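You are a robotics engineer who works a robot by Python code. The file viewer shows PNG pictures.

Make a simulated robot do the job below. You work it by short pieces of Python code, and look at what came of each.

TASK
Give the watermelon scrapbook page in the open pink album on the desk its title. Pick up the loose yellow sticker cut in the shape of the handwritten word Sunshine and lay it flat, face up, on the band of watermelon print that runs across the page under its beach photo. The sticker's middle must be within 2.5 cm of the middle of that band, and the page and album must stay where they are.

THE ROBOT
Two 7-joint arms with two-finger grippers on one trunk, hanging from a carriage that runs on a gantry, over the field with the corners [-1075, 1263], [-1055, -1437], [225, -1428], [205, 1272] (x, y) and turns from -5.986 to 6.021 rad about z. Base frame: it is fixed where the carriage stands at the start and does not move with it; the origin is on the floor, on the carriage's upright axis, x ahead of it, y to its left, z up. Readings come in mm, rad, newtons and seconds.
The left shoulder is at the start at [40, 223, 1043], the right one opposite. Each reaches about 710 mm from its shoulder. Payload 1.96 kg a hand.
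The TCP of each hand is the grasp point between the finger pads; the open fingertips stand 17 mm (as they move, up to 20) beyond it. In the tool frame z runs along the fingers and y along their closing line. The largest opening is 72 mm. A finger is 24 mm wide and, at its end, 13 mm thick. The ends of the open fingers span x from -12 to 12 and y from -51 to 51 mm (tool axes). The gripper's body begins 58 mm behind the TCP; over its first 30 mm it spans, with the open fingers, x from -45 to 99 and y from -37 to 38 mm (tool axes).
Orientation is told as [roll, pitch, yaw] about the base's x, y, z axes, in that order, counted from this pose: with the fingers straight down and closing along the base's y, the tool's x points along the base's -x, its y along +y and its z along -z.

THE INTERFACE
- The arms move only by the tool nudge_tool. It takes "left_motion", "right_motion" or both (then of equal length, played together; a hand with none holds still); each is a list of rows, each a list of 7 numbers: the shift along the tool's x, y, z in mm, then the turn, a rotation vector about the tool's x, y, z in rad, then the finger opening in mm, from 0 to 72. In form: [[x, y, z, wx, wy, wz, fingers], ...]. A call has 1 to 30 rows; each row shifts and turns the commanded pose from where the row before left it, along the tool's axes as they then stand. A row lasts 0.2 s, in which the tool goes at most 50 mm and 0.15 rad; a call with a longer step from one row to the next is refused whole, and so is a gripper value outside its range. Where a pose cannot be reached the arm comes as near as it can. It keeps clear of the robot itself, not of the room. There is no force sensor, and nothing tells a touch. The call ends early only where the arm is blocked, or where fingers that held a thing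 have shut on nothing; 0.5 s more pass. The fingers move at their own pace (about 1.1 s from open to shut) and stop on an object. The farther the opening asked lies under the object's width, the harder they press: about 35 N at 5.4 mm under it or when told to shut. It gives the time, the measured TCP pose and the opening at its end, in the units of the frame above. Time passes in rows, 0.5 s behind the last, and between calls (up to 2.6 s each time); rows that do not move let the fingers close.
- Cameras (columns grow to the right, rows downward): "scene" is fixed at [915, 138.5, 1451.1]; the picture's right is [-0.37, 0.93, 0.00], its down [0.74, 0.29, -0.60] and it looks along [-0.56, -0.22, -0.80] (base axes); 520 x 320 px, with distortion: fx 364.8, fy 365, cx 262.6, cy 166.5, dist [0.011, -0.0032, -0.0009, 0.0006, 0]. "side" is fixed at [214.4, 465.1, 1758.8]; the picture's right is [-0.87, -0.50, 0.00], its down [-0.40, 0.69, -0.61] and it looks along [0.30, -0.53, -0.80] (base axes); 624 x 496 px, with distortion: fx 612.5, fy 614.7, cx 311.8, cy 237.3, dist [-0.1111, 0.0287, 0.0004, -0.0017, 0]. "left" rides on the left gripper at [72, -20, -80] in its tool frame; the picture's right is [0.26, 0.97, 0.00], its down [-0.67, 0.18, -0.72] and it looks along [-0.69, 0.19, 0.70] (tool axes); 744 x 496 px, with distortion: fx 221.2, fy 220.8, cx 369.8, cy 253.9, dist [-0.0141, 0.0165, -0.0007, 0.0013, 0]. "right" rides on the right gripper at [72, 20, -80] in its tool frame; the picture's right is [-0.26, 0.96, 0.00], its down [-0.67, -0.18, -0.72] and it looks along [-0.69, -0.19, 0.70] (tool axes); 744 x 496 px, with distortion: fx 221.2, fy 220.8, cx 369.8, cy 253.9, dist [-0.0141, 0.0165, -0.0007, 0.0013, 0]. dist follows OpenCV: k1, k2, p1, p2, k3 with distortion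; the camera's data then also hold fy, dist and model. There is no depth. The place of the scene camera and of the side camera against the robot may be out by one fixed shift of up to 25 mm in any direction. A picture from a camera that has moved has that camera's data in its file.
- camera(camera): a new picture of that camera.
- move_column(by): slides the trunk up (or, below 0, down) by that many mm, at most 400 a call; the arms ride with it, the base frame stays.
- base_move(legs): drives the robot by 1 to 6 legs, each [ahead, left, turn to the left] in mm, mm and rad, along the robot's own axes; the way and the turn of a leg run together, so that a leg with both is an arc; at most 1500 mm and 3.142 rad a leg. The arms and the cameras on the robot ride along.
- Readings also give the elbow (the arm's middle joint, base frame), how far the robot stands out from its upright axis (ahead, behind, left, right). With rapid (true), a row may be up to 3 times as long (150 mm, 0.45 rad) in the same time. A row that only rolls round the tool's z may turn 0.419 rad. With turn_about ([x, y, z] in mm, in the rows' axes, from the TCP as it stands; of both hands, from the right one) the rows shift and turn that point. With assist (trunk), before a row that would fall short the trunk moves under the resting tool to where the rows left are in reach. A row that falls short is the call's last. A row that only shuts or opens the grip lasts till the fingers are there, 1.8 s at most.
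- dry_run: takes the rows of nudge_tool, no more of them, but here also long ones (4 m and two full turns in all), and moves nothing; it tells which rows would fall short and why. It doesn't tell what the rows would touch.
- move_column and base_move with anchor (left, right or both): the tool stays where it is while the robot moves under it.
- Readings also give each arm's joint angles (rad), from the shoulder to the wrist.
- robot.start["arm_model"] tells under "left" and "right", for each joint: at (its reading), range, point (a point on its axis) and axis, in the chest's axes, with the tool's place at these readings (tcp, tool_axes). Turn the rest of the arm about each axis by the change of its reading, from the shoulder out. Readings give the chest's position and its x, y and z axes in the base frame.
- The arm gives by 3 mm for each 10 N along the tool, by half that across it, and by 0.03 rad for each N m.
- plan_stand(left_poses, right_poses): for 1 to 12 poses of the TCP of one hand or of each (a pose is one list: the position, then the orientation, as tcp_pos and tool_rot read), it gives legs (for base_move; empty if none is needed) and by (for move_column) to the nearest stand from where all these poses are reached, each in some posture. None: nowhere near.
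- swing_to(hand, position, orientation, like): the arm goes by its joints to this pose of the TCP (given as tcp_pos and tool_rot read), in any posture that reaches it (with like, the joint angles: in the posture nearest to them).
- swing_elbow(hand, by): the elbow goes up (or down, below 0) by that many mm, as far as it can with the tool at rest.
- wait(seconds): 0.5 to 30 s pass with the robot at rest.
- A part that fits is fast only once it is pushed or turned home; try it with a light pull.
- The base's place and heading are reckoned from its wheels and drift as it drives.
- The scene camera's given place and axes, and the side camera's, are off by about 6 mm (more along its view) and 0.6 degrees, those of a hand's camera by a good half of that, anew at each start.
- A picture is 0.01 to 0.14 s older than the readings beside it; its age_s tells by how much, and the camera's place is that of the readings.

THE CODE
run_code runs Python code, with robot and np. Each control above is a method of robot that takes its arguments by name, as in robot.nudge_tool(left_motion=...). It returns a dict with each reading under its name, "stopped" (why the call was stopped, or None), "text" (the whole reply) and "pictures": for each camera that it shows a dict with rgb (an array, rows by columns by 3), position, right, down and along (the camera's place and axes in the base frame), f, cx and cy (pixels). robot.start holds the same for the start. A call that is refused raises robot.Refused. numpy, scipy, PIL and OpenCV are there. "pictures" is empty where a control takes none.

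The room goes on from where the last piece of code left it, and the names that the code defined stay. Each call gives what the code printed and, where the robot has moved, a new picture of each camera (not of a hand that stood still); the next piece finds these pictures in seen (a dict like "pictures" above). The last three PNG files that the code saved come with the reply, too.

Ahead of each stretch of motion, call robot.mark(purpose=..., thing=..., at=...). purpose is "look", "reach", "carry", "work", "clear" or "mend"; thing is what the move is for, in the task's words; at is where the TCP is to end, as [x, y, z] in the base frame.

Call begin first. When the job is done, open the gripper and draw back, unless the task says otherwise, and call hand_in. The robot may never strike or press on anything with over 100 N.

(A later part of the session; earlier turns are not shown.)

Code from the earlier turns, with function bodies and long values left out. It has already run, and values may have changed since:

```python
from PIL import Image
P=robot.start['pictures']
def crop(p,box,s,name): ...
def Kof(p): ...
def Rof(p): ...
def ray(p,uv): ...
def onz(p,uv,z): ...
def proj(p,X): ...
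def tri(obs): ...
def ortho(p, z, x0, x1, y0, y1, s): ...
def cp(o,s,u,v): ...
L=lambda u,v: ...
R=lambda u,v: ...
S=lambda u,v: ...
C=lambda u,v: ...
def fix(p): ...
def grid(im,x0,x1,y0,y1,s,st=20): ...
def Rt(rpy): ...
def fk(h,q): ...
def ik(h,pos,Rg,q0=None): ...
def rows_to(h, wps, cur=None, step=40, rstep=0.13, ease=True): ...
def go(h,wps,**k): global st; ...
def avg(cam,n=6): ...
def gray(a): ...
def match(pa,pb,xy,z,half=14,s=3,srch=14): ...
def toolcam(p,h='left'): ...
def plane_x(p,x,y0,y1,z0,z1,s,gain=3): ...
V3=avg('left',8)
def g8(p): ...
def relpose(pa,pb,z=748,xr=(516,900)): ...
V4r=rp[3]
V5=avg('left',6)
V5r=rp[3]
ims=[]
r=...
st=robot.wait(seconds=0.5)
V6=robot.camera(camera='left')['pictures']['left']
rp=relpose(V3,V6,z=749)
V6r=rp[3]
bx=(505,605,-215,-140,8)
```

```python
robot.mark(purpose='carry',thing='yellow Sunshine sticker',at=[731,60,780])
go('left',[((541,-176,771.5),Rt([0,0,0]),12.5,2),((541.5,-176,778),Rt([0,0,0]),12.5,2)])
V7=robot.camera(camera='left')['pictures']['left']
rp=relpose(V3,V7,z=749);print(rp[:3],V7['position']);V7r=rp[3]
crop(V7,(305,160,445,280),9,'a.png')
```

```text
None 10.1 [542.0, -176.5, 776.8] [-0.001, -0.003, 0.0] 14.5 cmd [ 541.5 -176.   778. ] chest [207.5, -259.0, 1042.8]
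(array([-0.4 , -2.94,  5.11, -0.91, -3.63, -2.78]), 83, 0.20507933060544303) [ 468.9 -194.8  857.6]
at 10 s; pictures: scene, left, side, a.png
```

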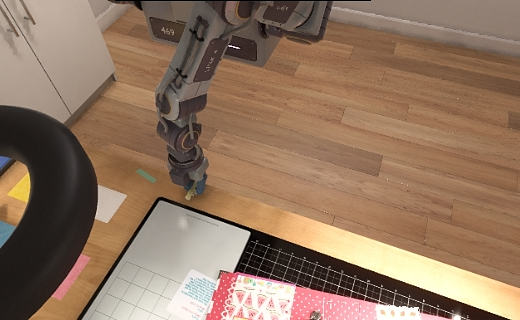

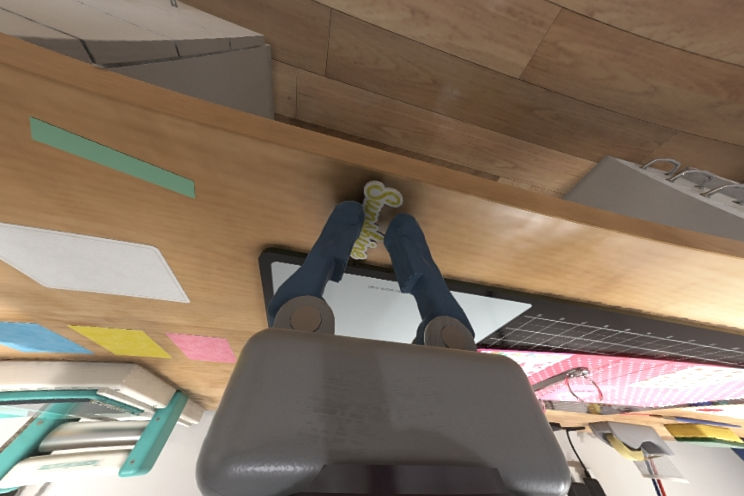

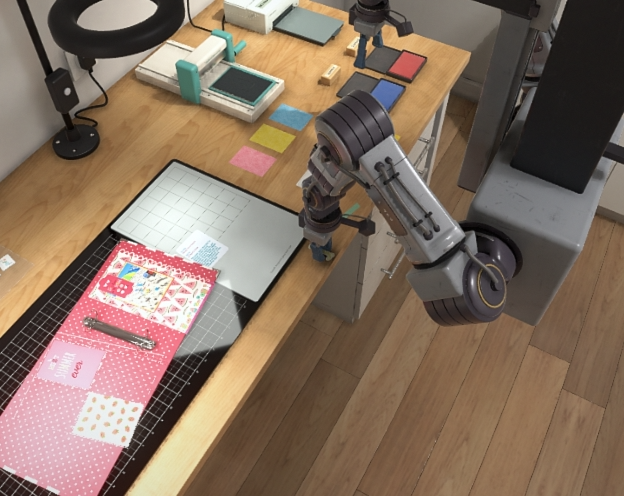

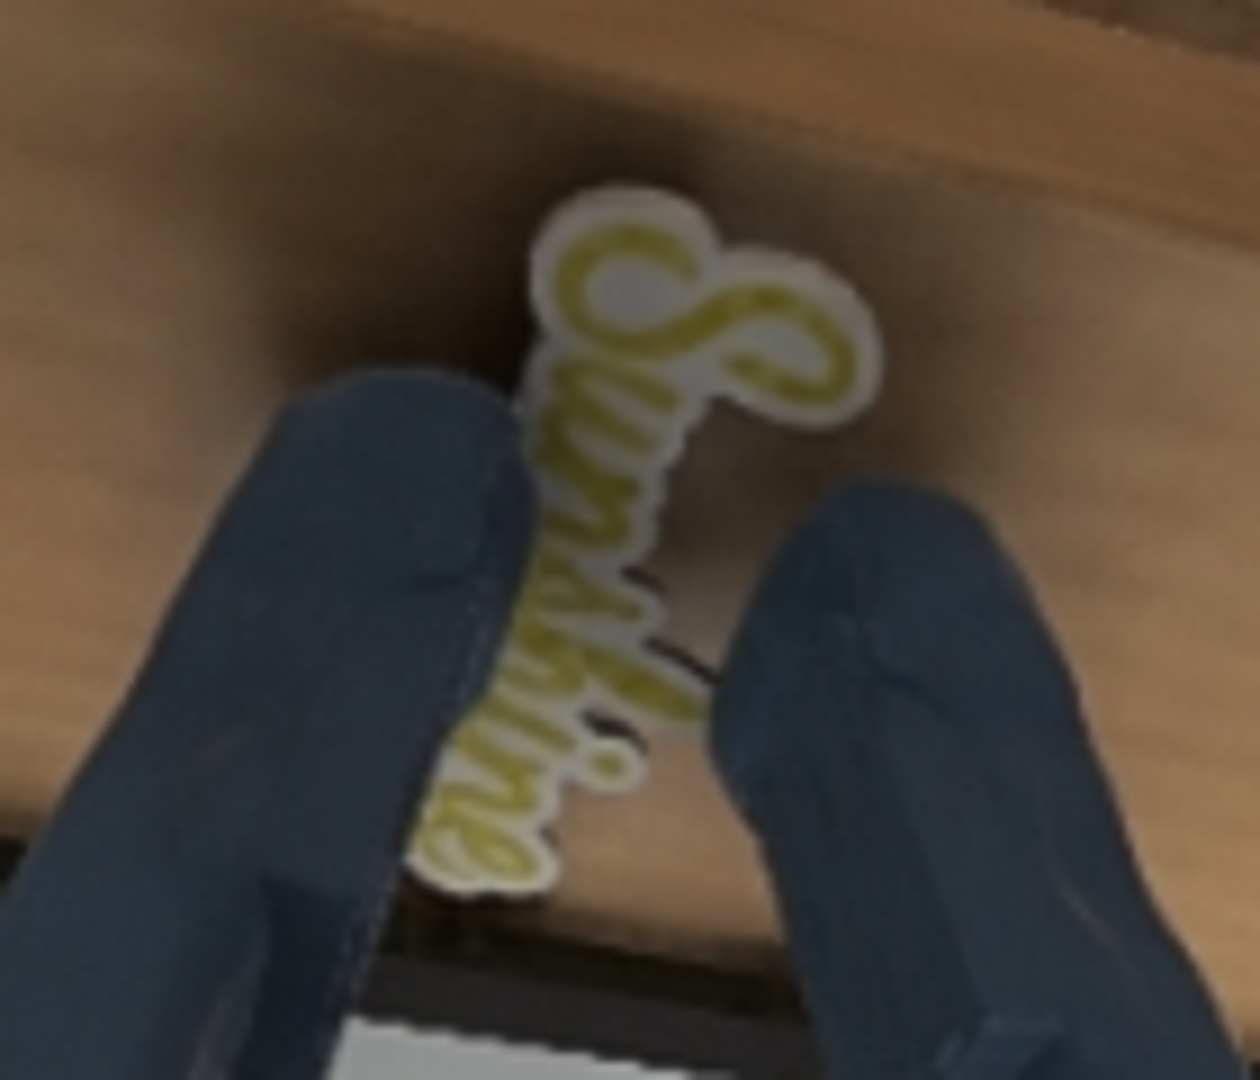

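```python
def shifted(p,d):
    q=dict(p);q['position']=np.array(p['position'])+d;return q
SS=shifted(fix(P['side']),np.array([-7,5,10.]));CC=shifted(fix(P['scene']),np.array([-6,8,10.]))
for nm,xy,z in [('page',(695,25),760),('page2',(715,60),760),('page3',(680,100),760),('card',(735,-60),756),('mat',(600,-230),756),('stk',(546,-173),751)]:
    m=match(SS,CC,xy,z,half=14,srch=12)
    if m: print(nm,'side/scene',m[2],*tri([(SS,m[0]),(CC,m[1])]))
wps=[((548,-171,790),Rt([0,0,-0.03]),12.5,1),((562,-155,802),Rt([0,0,-0.12]),12.5,1),((705,38,808),Rt([0,0,-1.26]),12.5,9),((718,55,804),Rt([0,0,-1.36]),12.5,1),((723,62,798),Rt([0,0,-1.41]),12.5,1)]
rows,_=rows_to('left',wps)
print(robot.dry_run(left_motion=rows)['text'])
```

```text
page side/scene 0.9440876 [694.86  23.3  759.71] [1.5, 1.5]
page2 side/scene 0.9307679 [714.63  58.07 759.88] [1.9, 1.9]
page3 side/scene 0.9281644 [679.67  97.92 759.59] [2.0, 2.0]
card side/scene 0.7151669 [734.04 -60.23 757.61] [1.0, 1.0]
mat side/scene 0.9850671 [ 600.38 -230.29  755.03] [0.3, 0.3]
stk side/scene 0.9276826 [ 546.38 -173.65  749.91] [0.0, 0.0]
every row is in reach
at 10 s; pictures: scene, side
```

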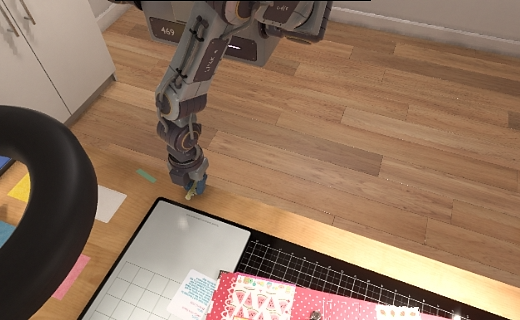

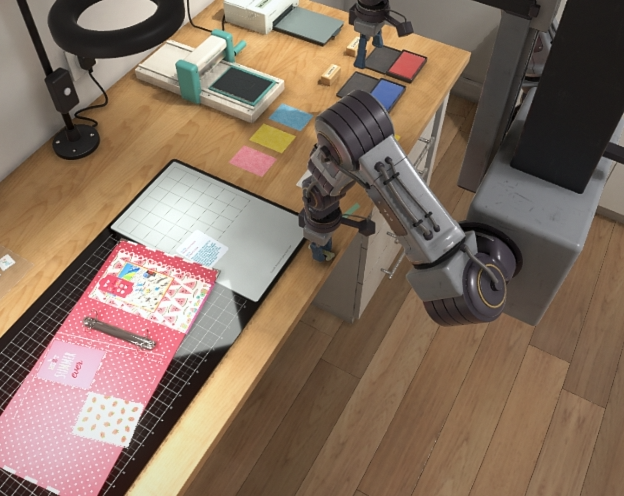

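```python
robot.mark(purpose='carry',thing='yellow Sunshine sticker',at=[723,62,780])
go('left',wps)
V8=robot.camera(camera='left')['pictures']['left']
crop(V8,(265,100,485,300),6,'a.png')
bx=(650,800,-20,140,4)
Image.fromarray(np.hstack([grid(ortho(p,760,*bx),*bx,st=20) for p in (SS,V8)])).save('c.png')
```

```text
None 13.1 [723.0, 61.5, 797.6] [-0.003, -0.002, -1.408] 14.2 cmd [723.  62. 798.] chest [207.5, -259.0, 1042.8]
at 13 s; pictures: scene, left, side, a.png, c.png
```

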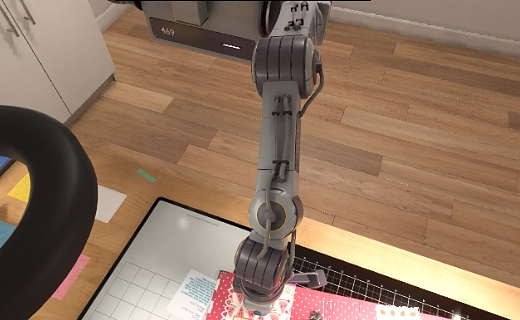

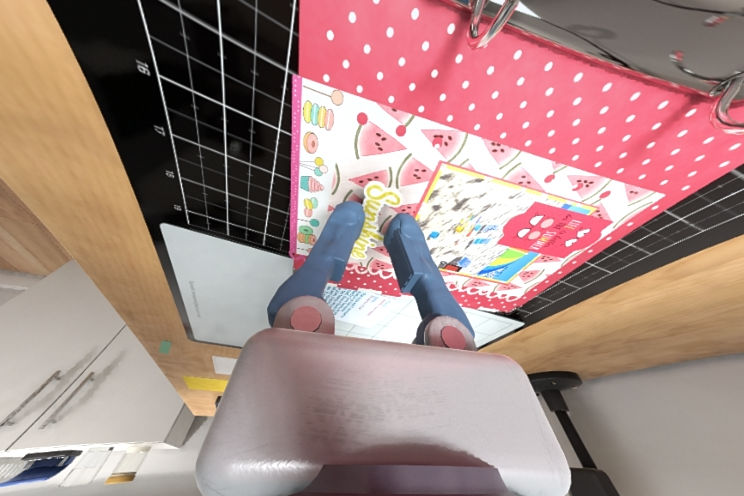

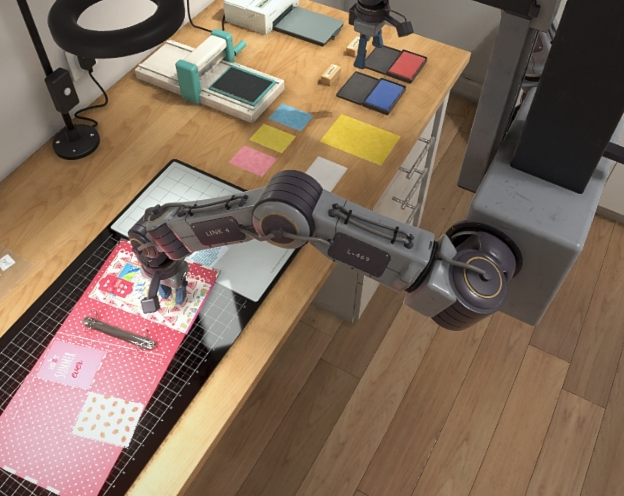

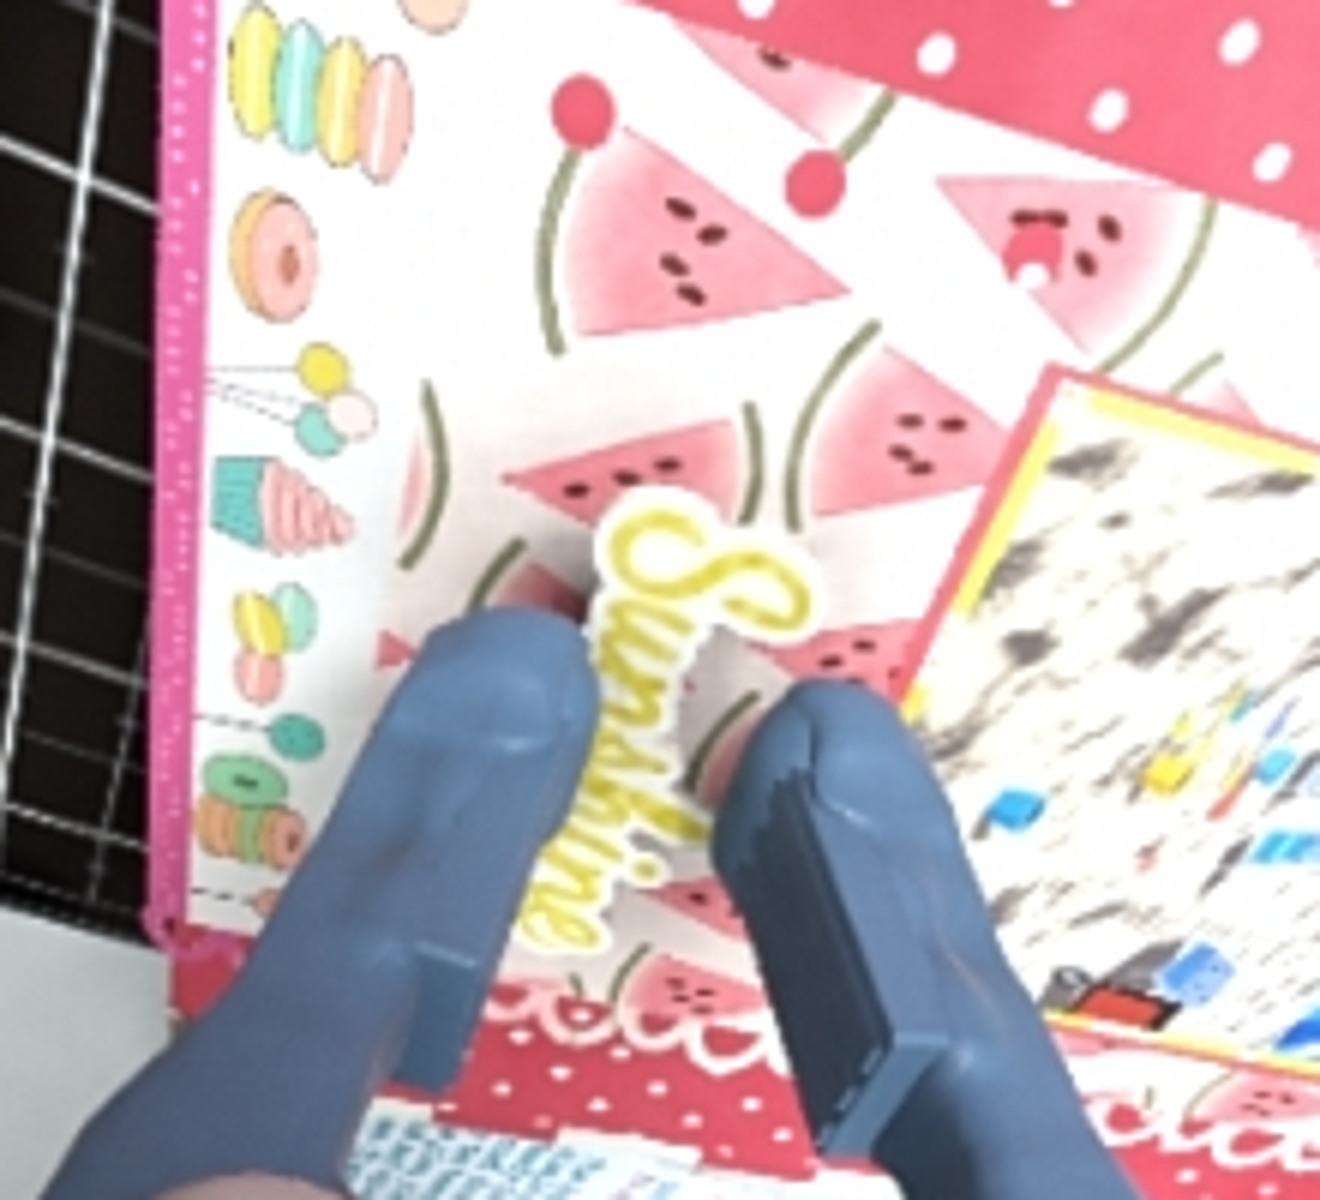

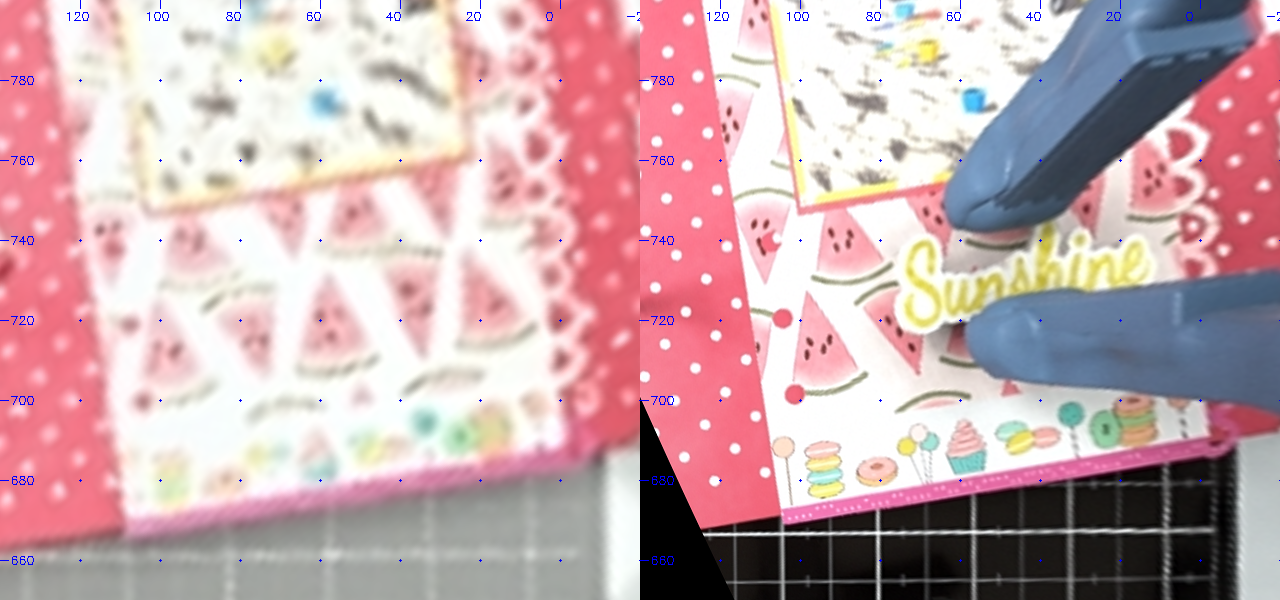

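```python
robot.mark(purpose='carry',thing='yellow Sunshine sticker',at=[726,61,780])
RP=Rt([0,0,-1.41])
go('left',[((725.5,61,786),RP,12.5,2),((726,61,780),RP,12.5,2)])
V9=robot.camera(camera='left')['pictures']['left']
crop(V9,(285,140,465,300),7,'a.png')
for xy in [(712,97),(738,100),(684,88),(765,88),(800,85)]:
    m=match(V8,V9,xy,760,half=8,srch=6)
    if m: print(xy,m[2],*tri([(V8,m[0]),(V9,m[1])]))
print(V8['position'],V9['position'])
bx=(650,800,-20,140,4)
Image.fromarray(np.hstack([grid(ortho(p,760,*bx),*bx,st=20) for p in (V8,V9)])).save('c.png')
```

```text
None 14.3 [726.1, 61.1, 779.1] [0.0, -0.001, -1.407] 14.2 cmd [726.  61. 780.] chest [207.5, -259.0, 1042.8]
(712, 97) 0.99524295 [708.94 101.18 774.83] [0.6, 0.6]
(738, 100) 0.98564774 [740.28  97.71 752.84] [0.7, 0.7]
(684, 88) 0.9877058 [685.26  95.45 780.16] [0.3, 0.3]
(765, 88) 0.9599368 [767.56  85.86 755.3 ] [0.6, 0.6]
(800, 85) 0.95302474 [803.75  82.86 755.65] [0.5, 0.5]
[692.9 130.  876.9] [694.2 128.9 860.1]
at 14 s; pictures: scene, left, side, a.png, c.png
```

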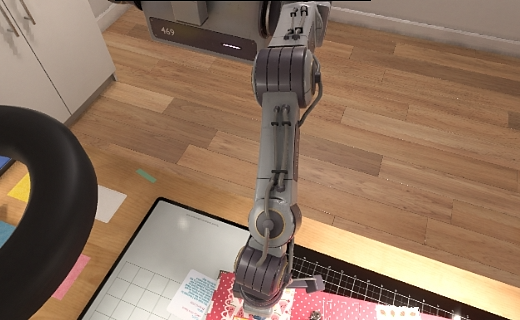

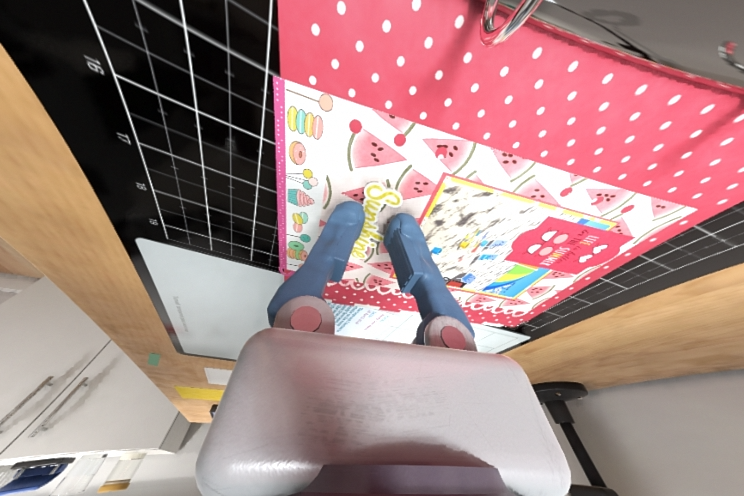

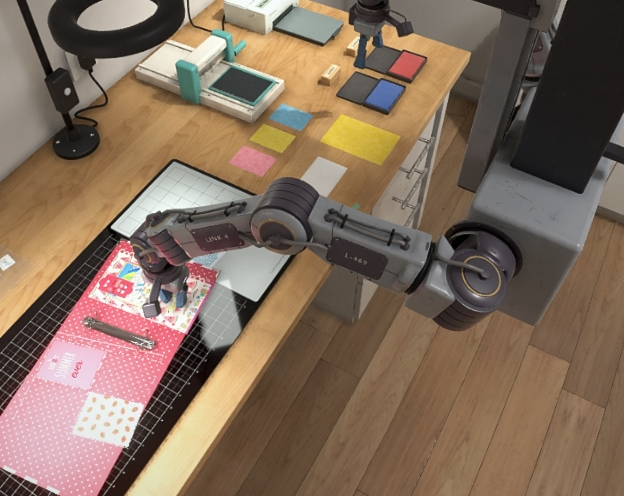

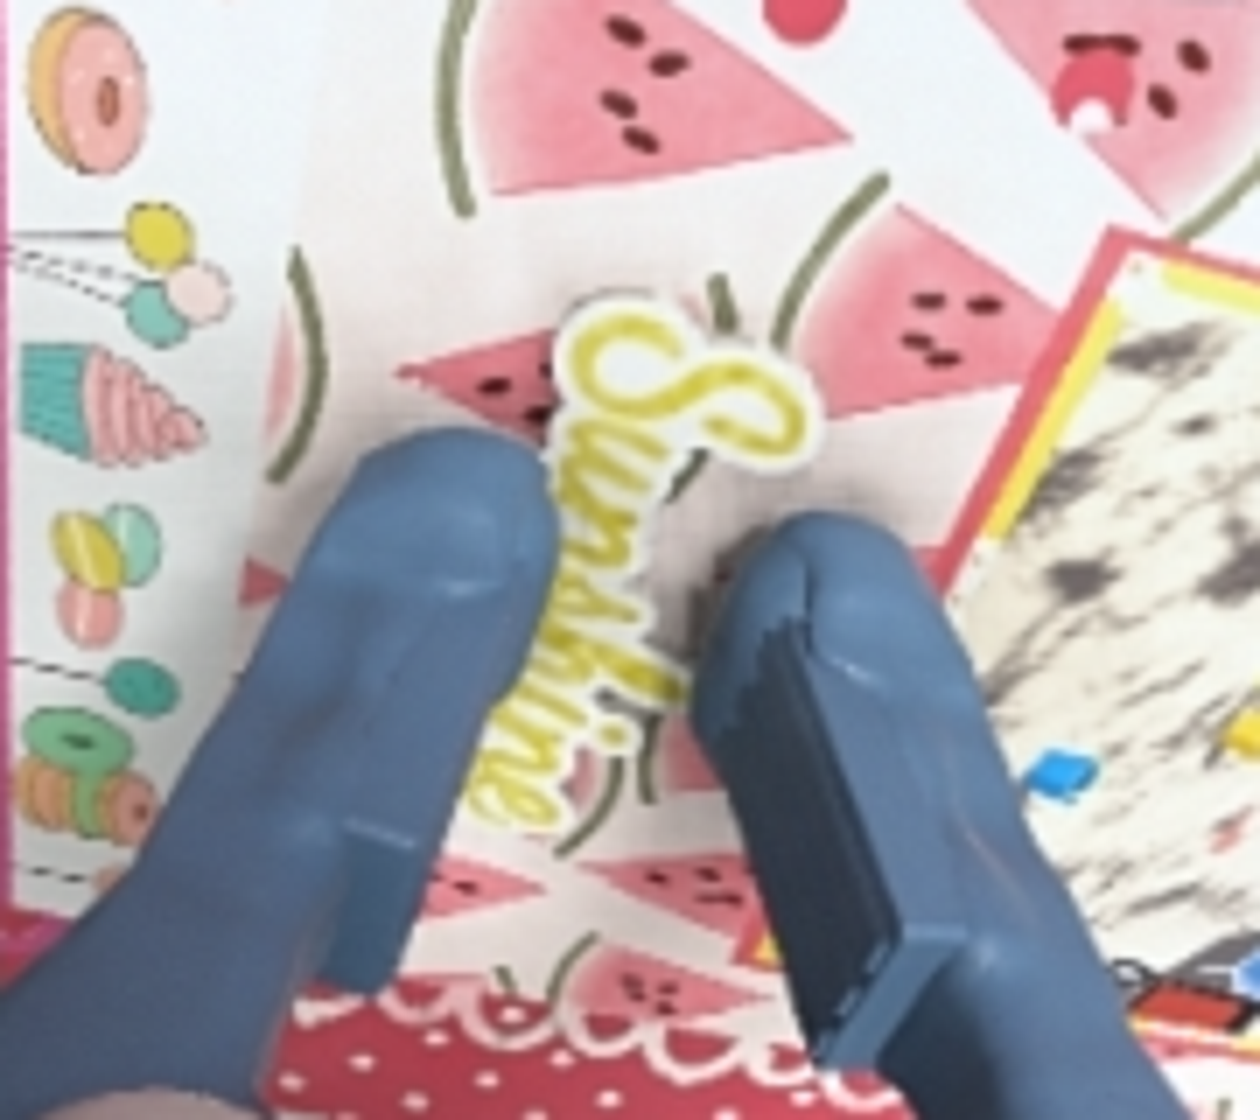

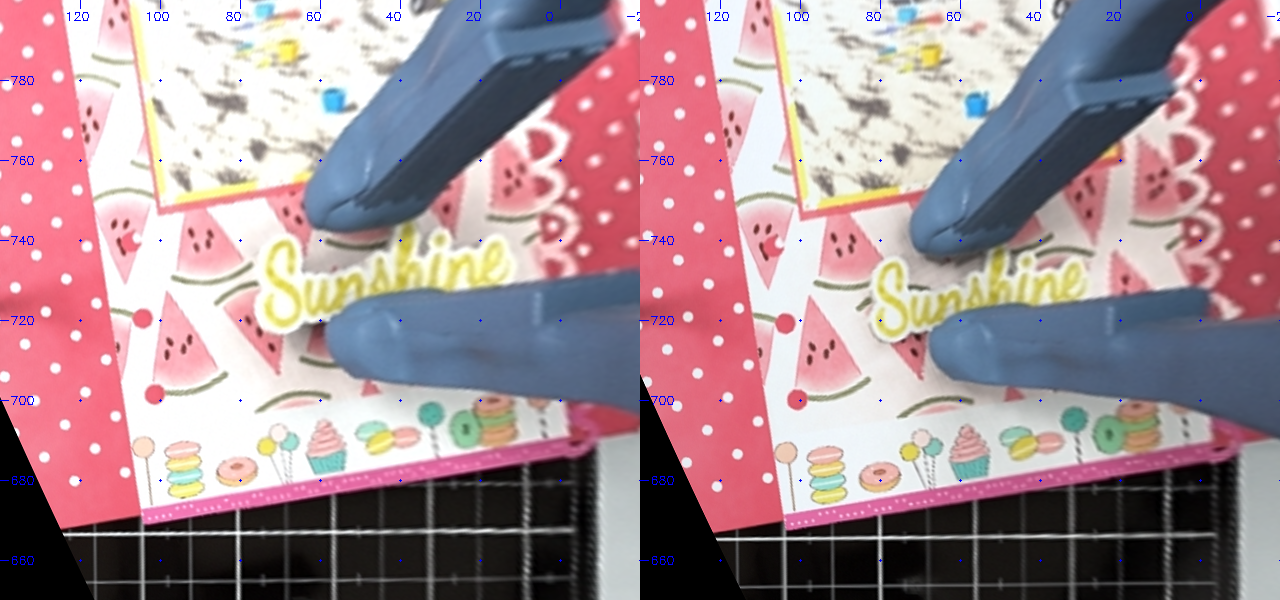

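```python
robot.mark(purpose='clear',thing='yellow Sunshine sticker',at=[700,58,880])
go('left',[((726,61,780),RP,28,1)])
if st['left_grip_width']>24:
    go('left',[((726,61,790),RP,28,1),((724,61,812),RP,40,1),((700,58,880),RP,72,3)])
V10=robot.camera(camera='left')['pictures']['left']
bx=(650,920,-50,200,2.8)
S10=shifted(fix(robot.camera(camera='side')['pictures']['side']),np.array([-7,5,10.]))
Image.fromarray(np.hstack([grid(ortho(p,760,*bx),*bx,st=20) for p in (SS,S10)])).save('b.png')
bx=(650,800,-20,140,7)
Image.fromarray(grid(ortho(V10,758,*bx),*bx,st=10)).save('c.png')
```

```text
None 15.1 [726.6, 61.5, 780.5] [0.0, -0.001, -1.407] 28.2 cmd [726.  61. 780.] chest [207.6, -258.8, 1042.8]
None 16.7 [700.4, 57.8, 877.9] [0.003, -0.001, -1.406] 71.5 cmd [700.  58. 880.] chest [207.5, -259.0, 1042.8]
at 17 s; pictures: scene, left, side, b.png, c.png
```

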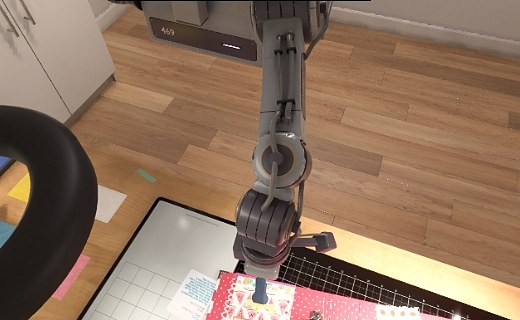

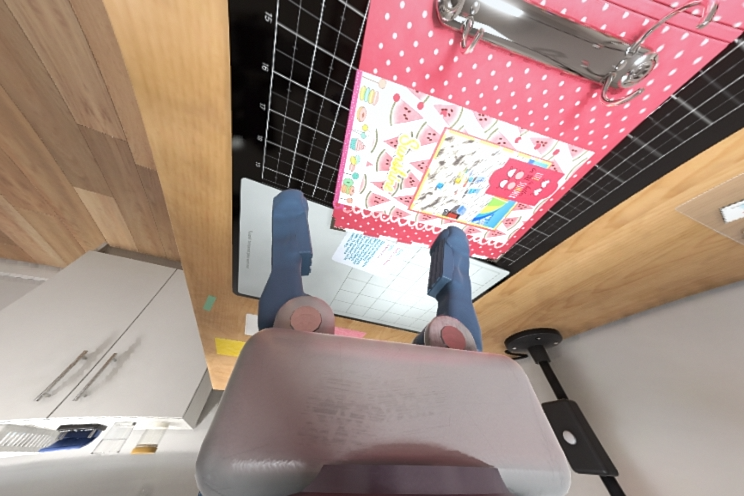

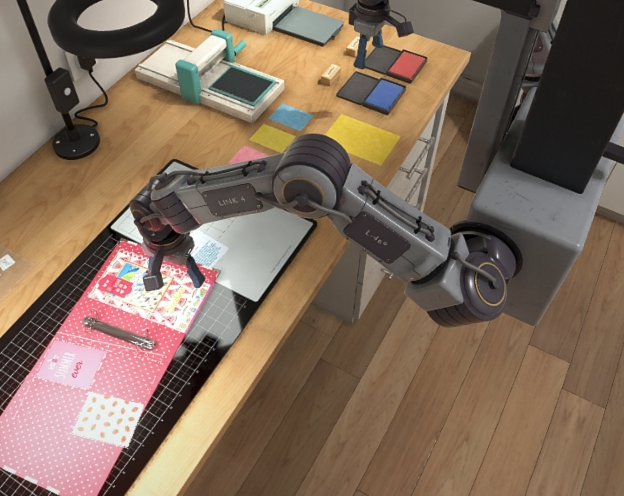

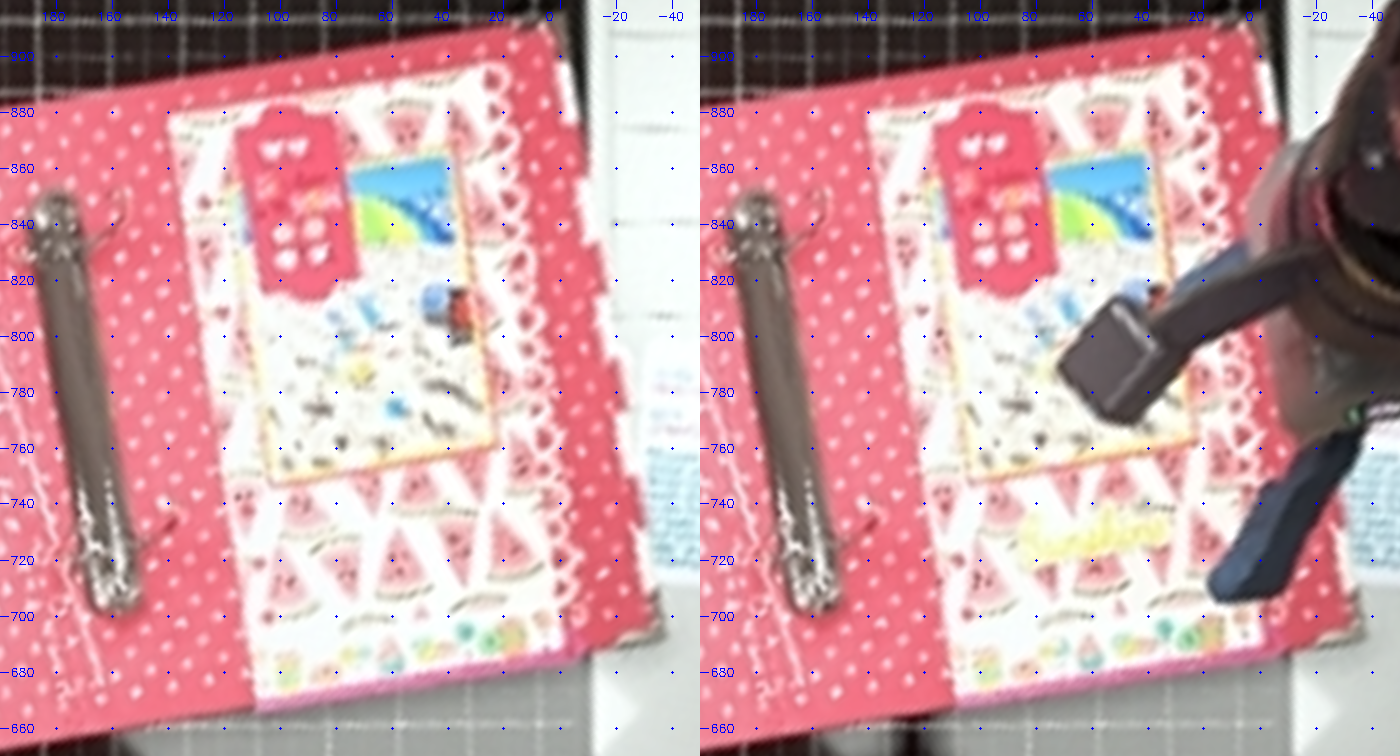

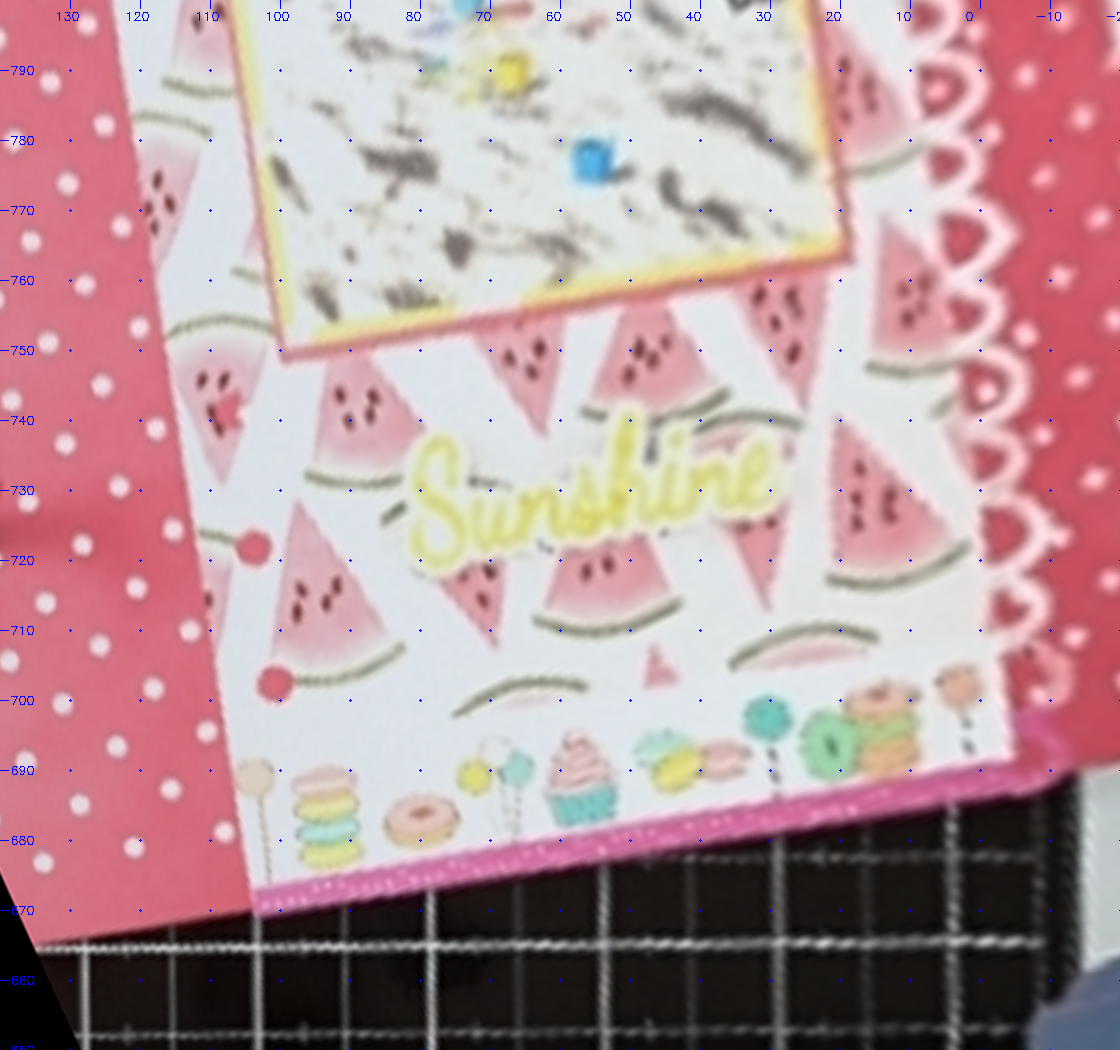

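Request:
hand_in()

```text
Handed in.
```

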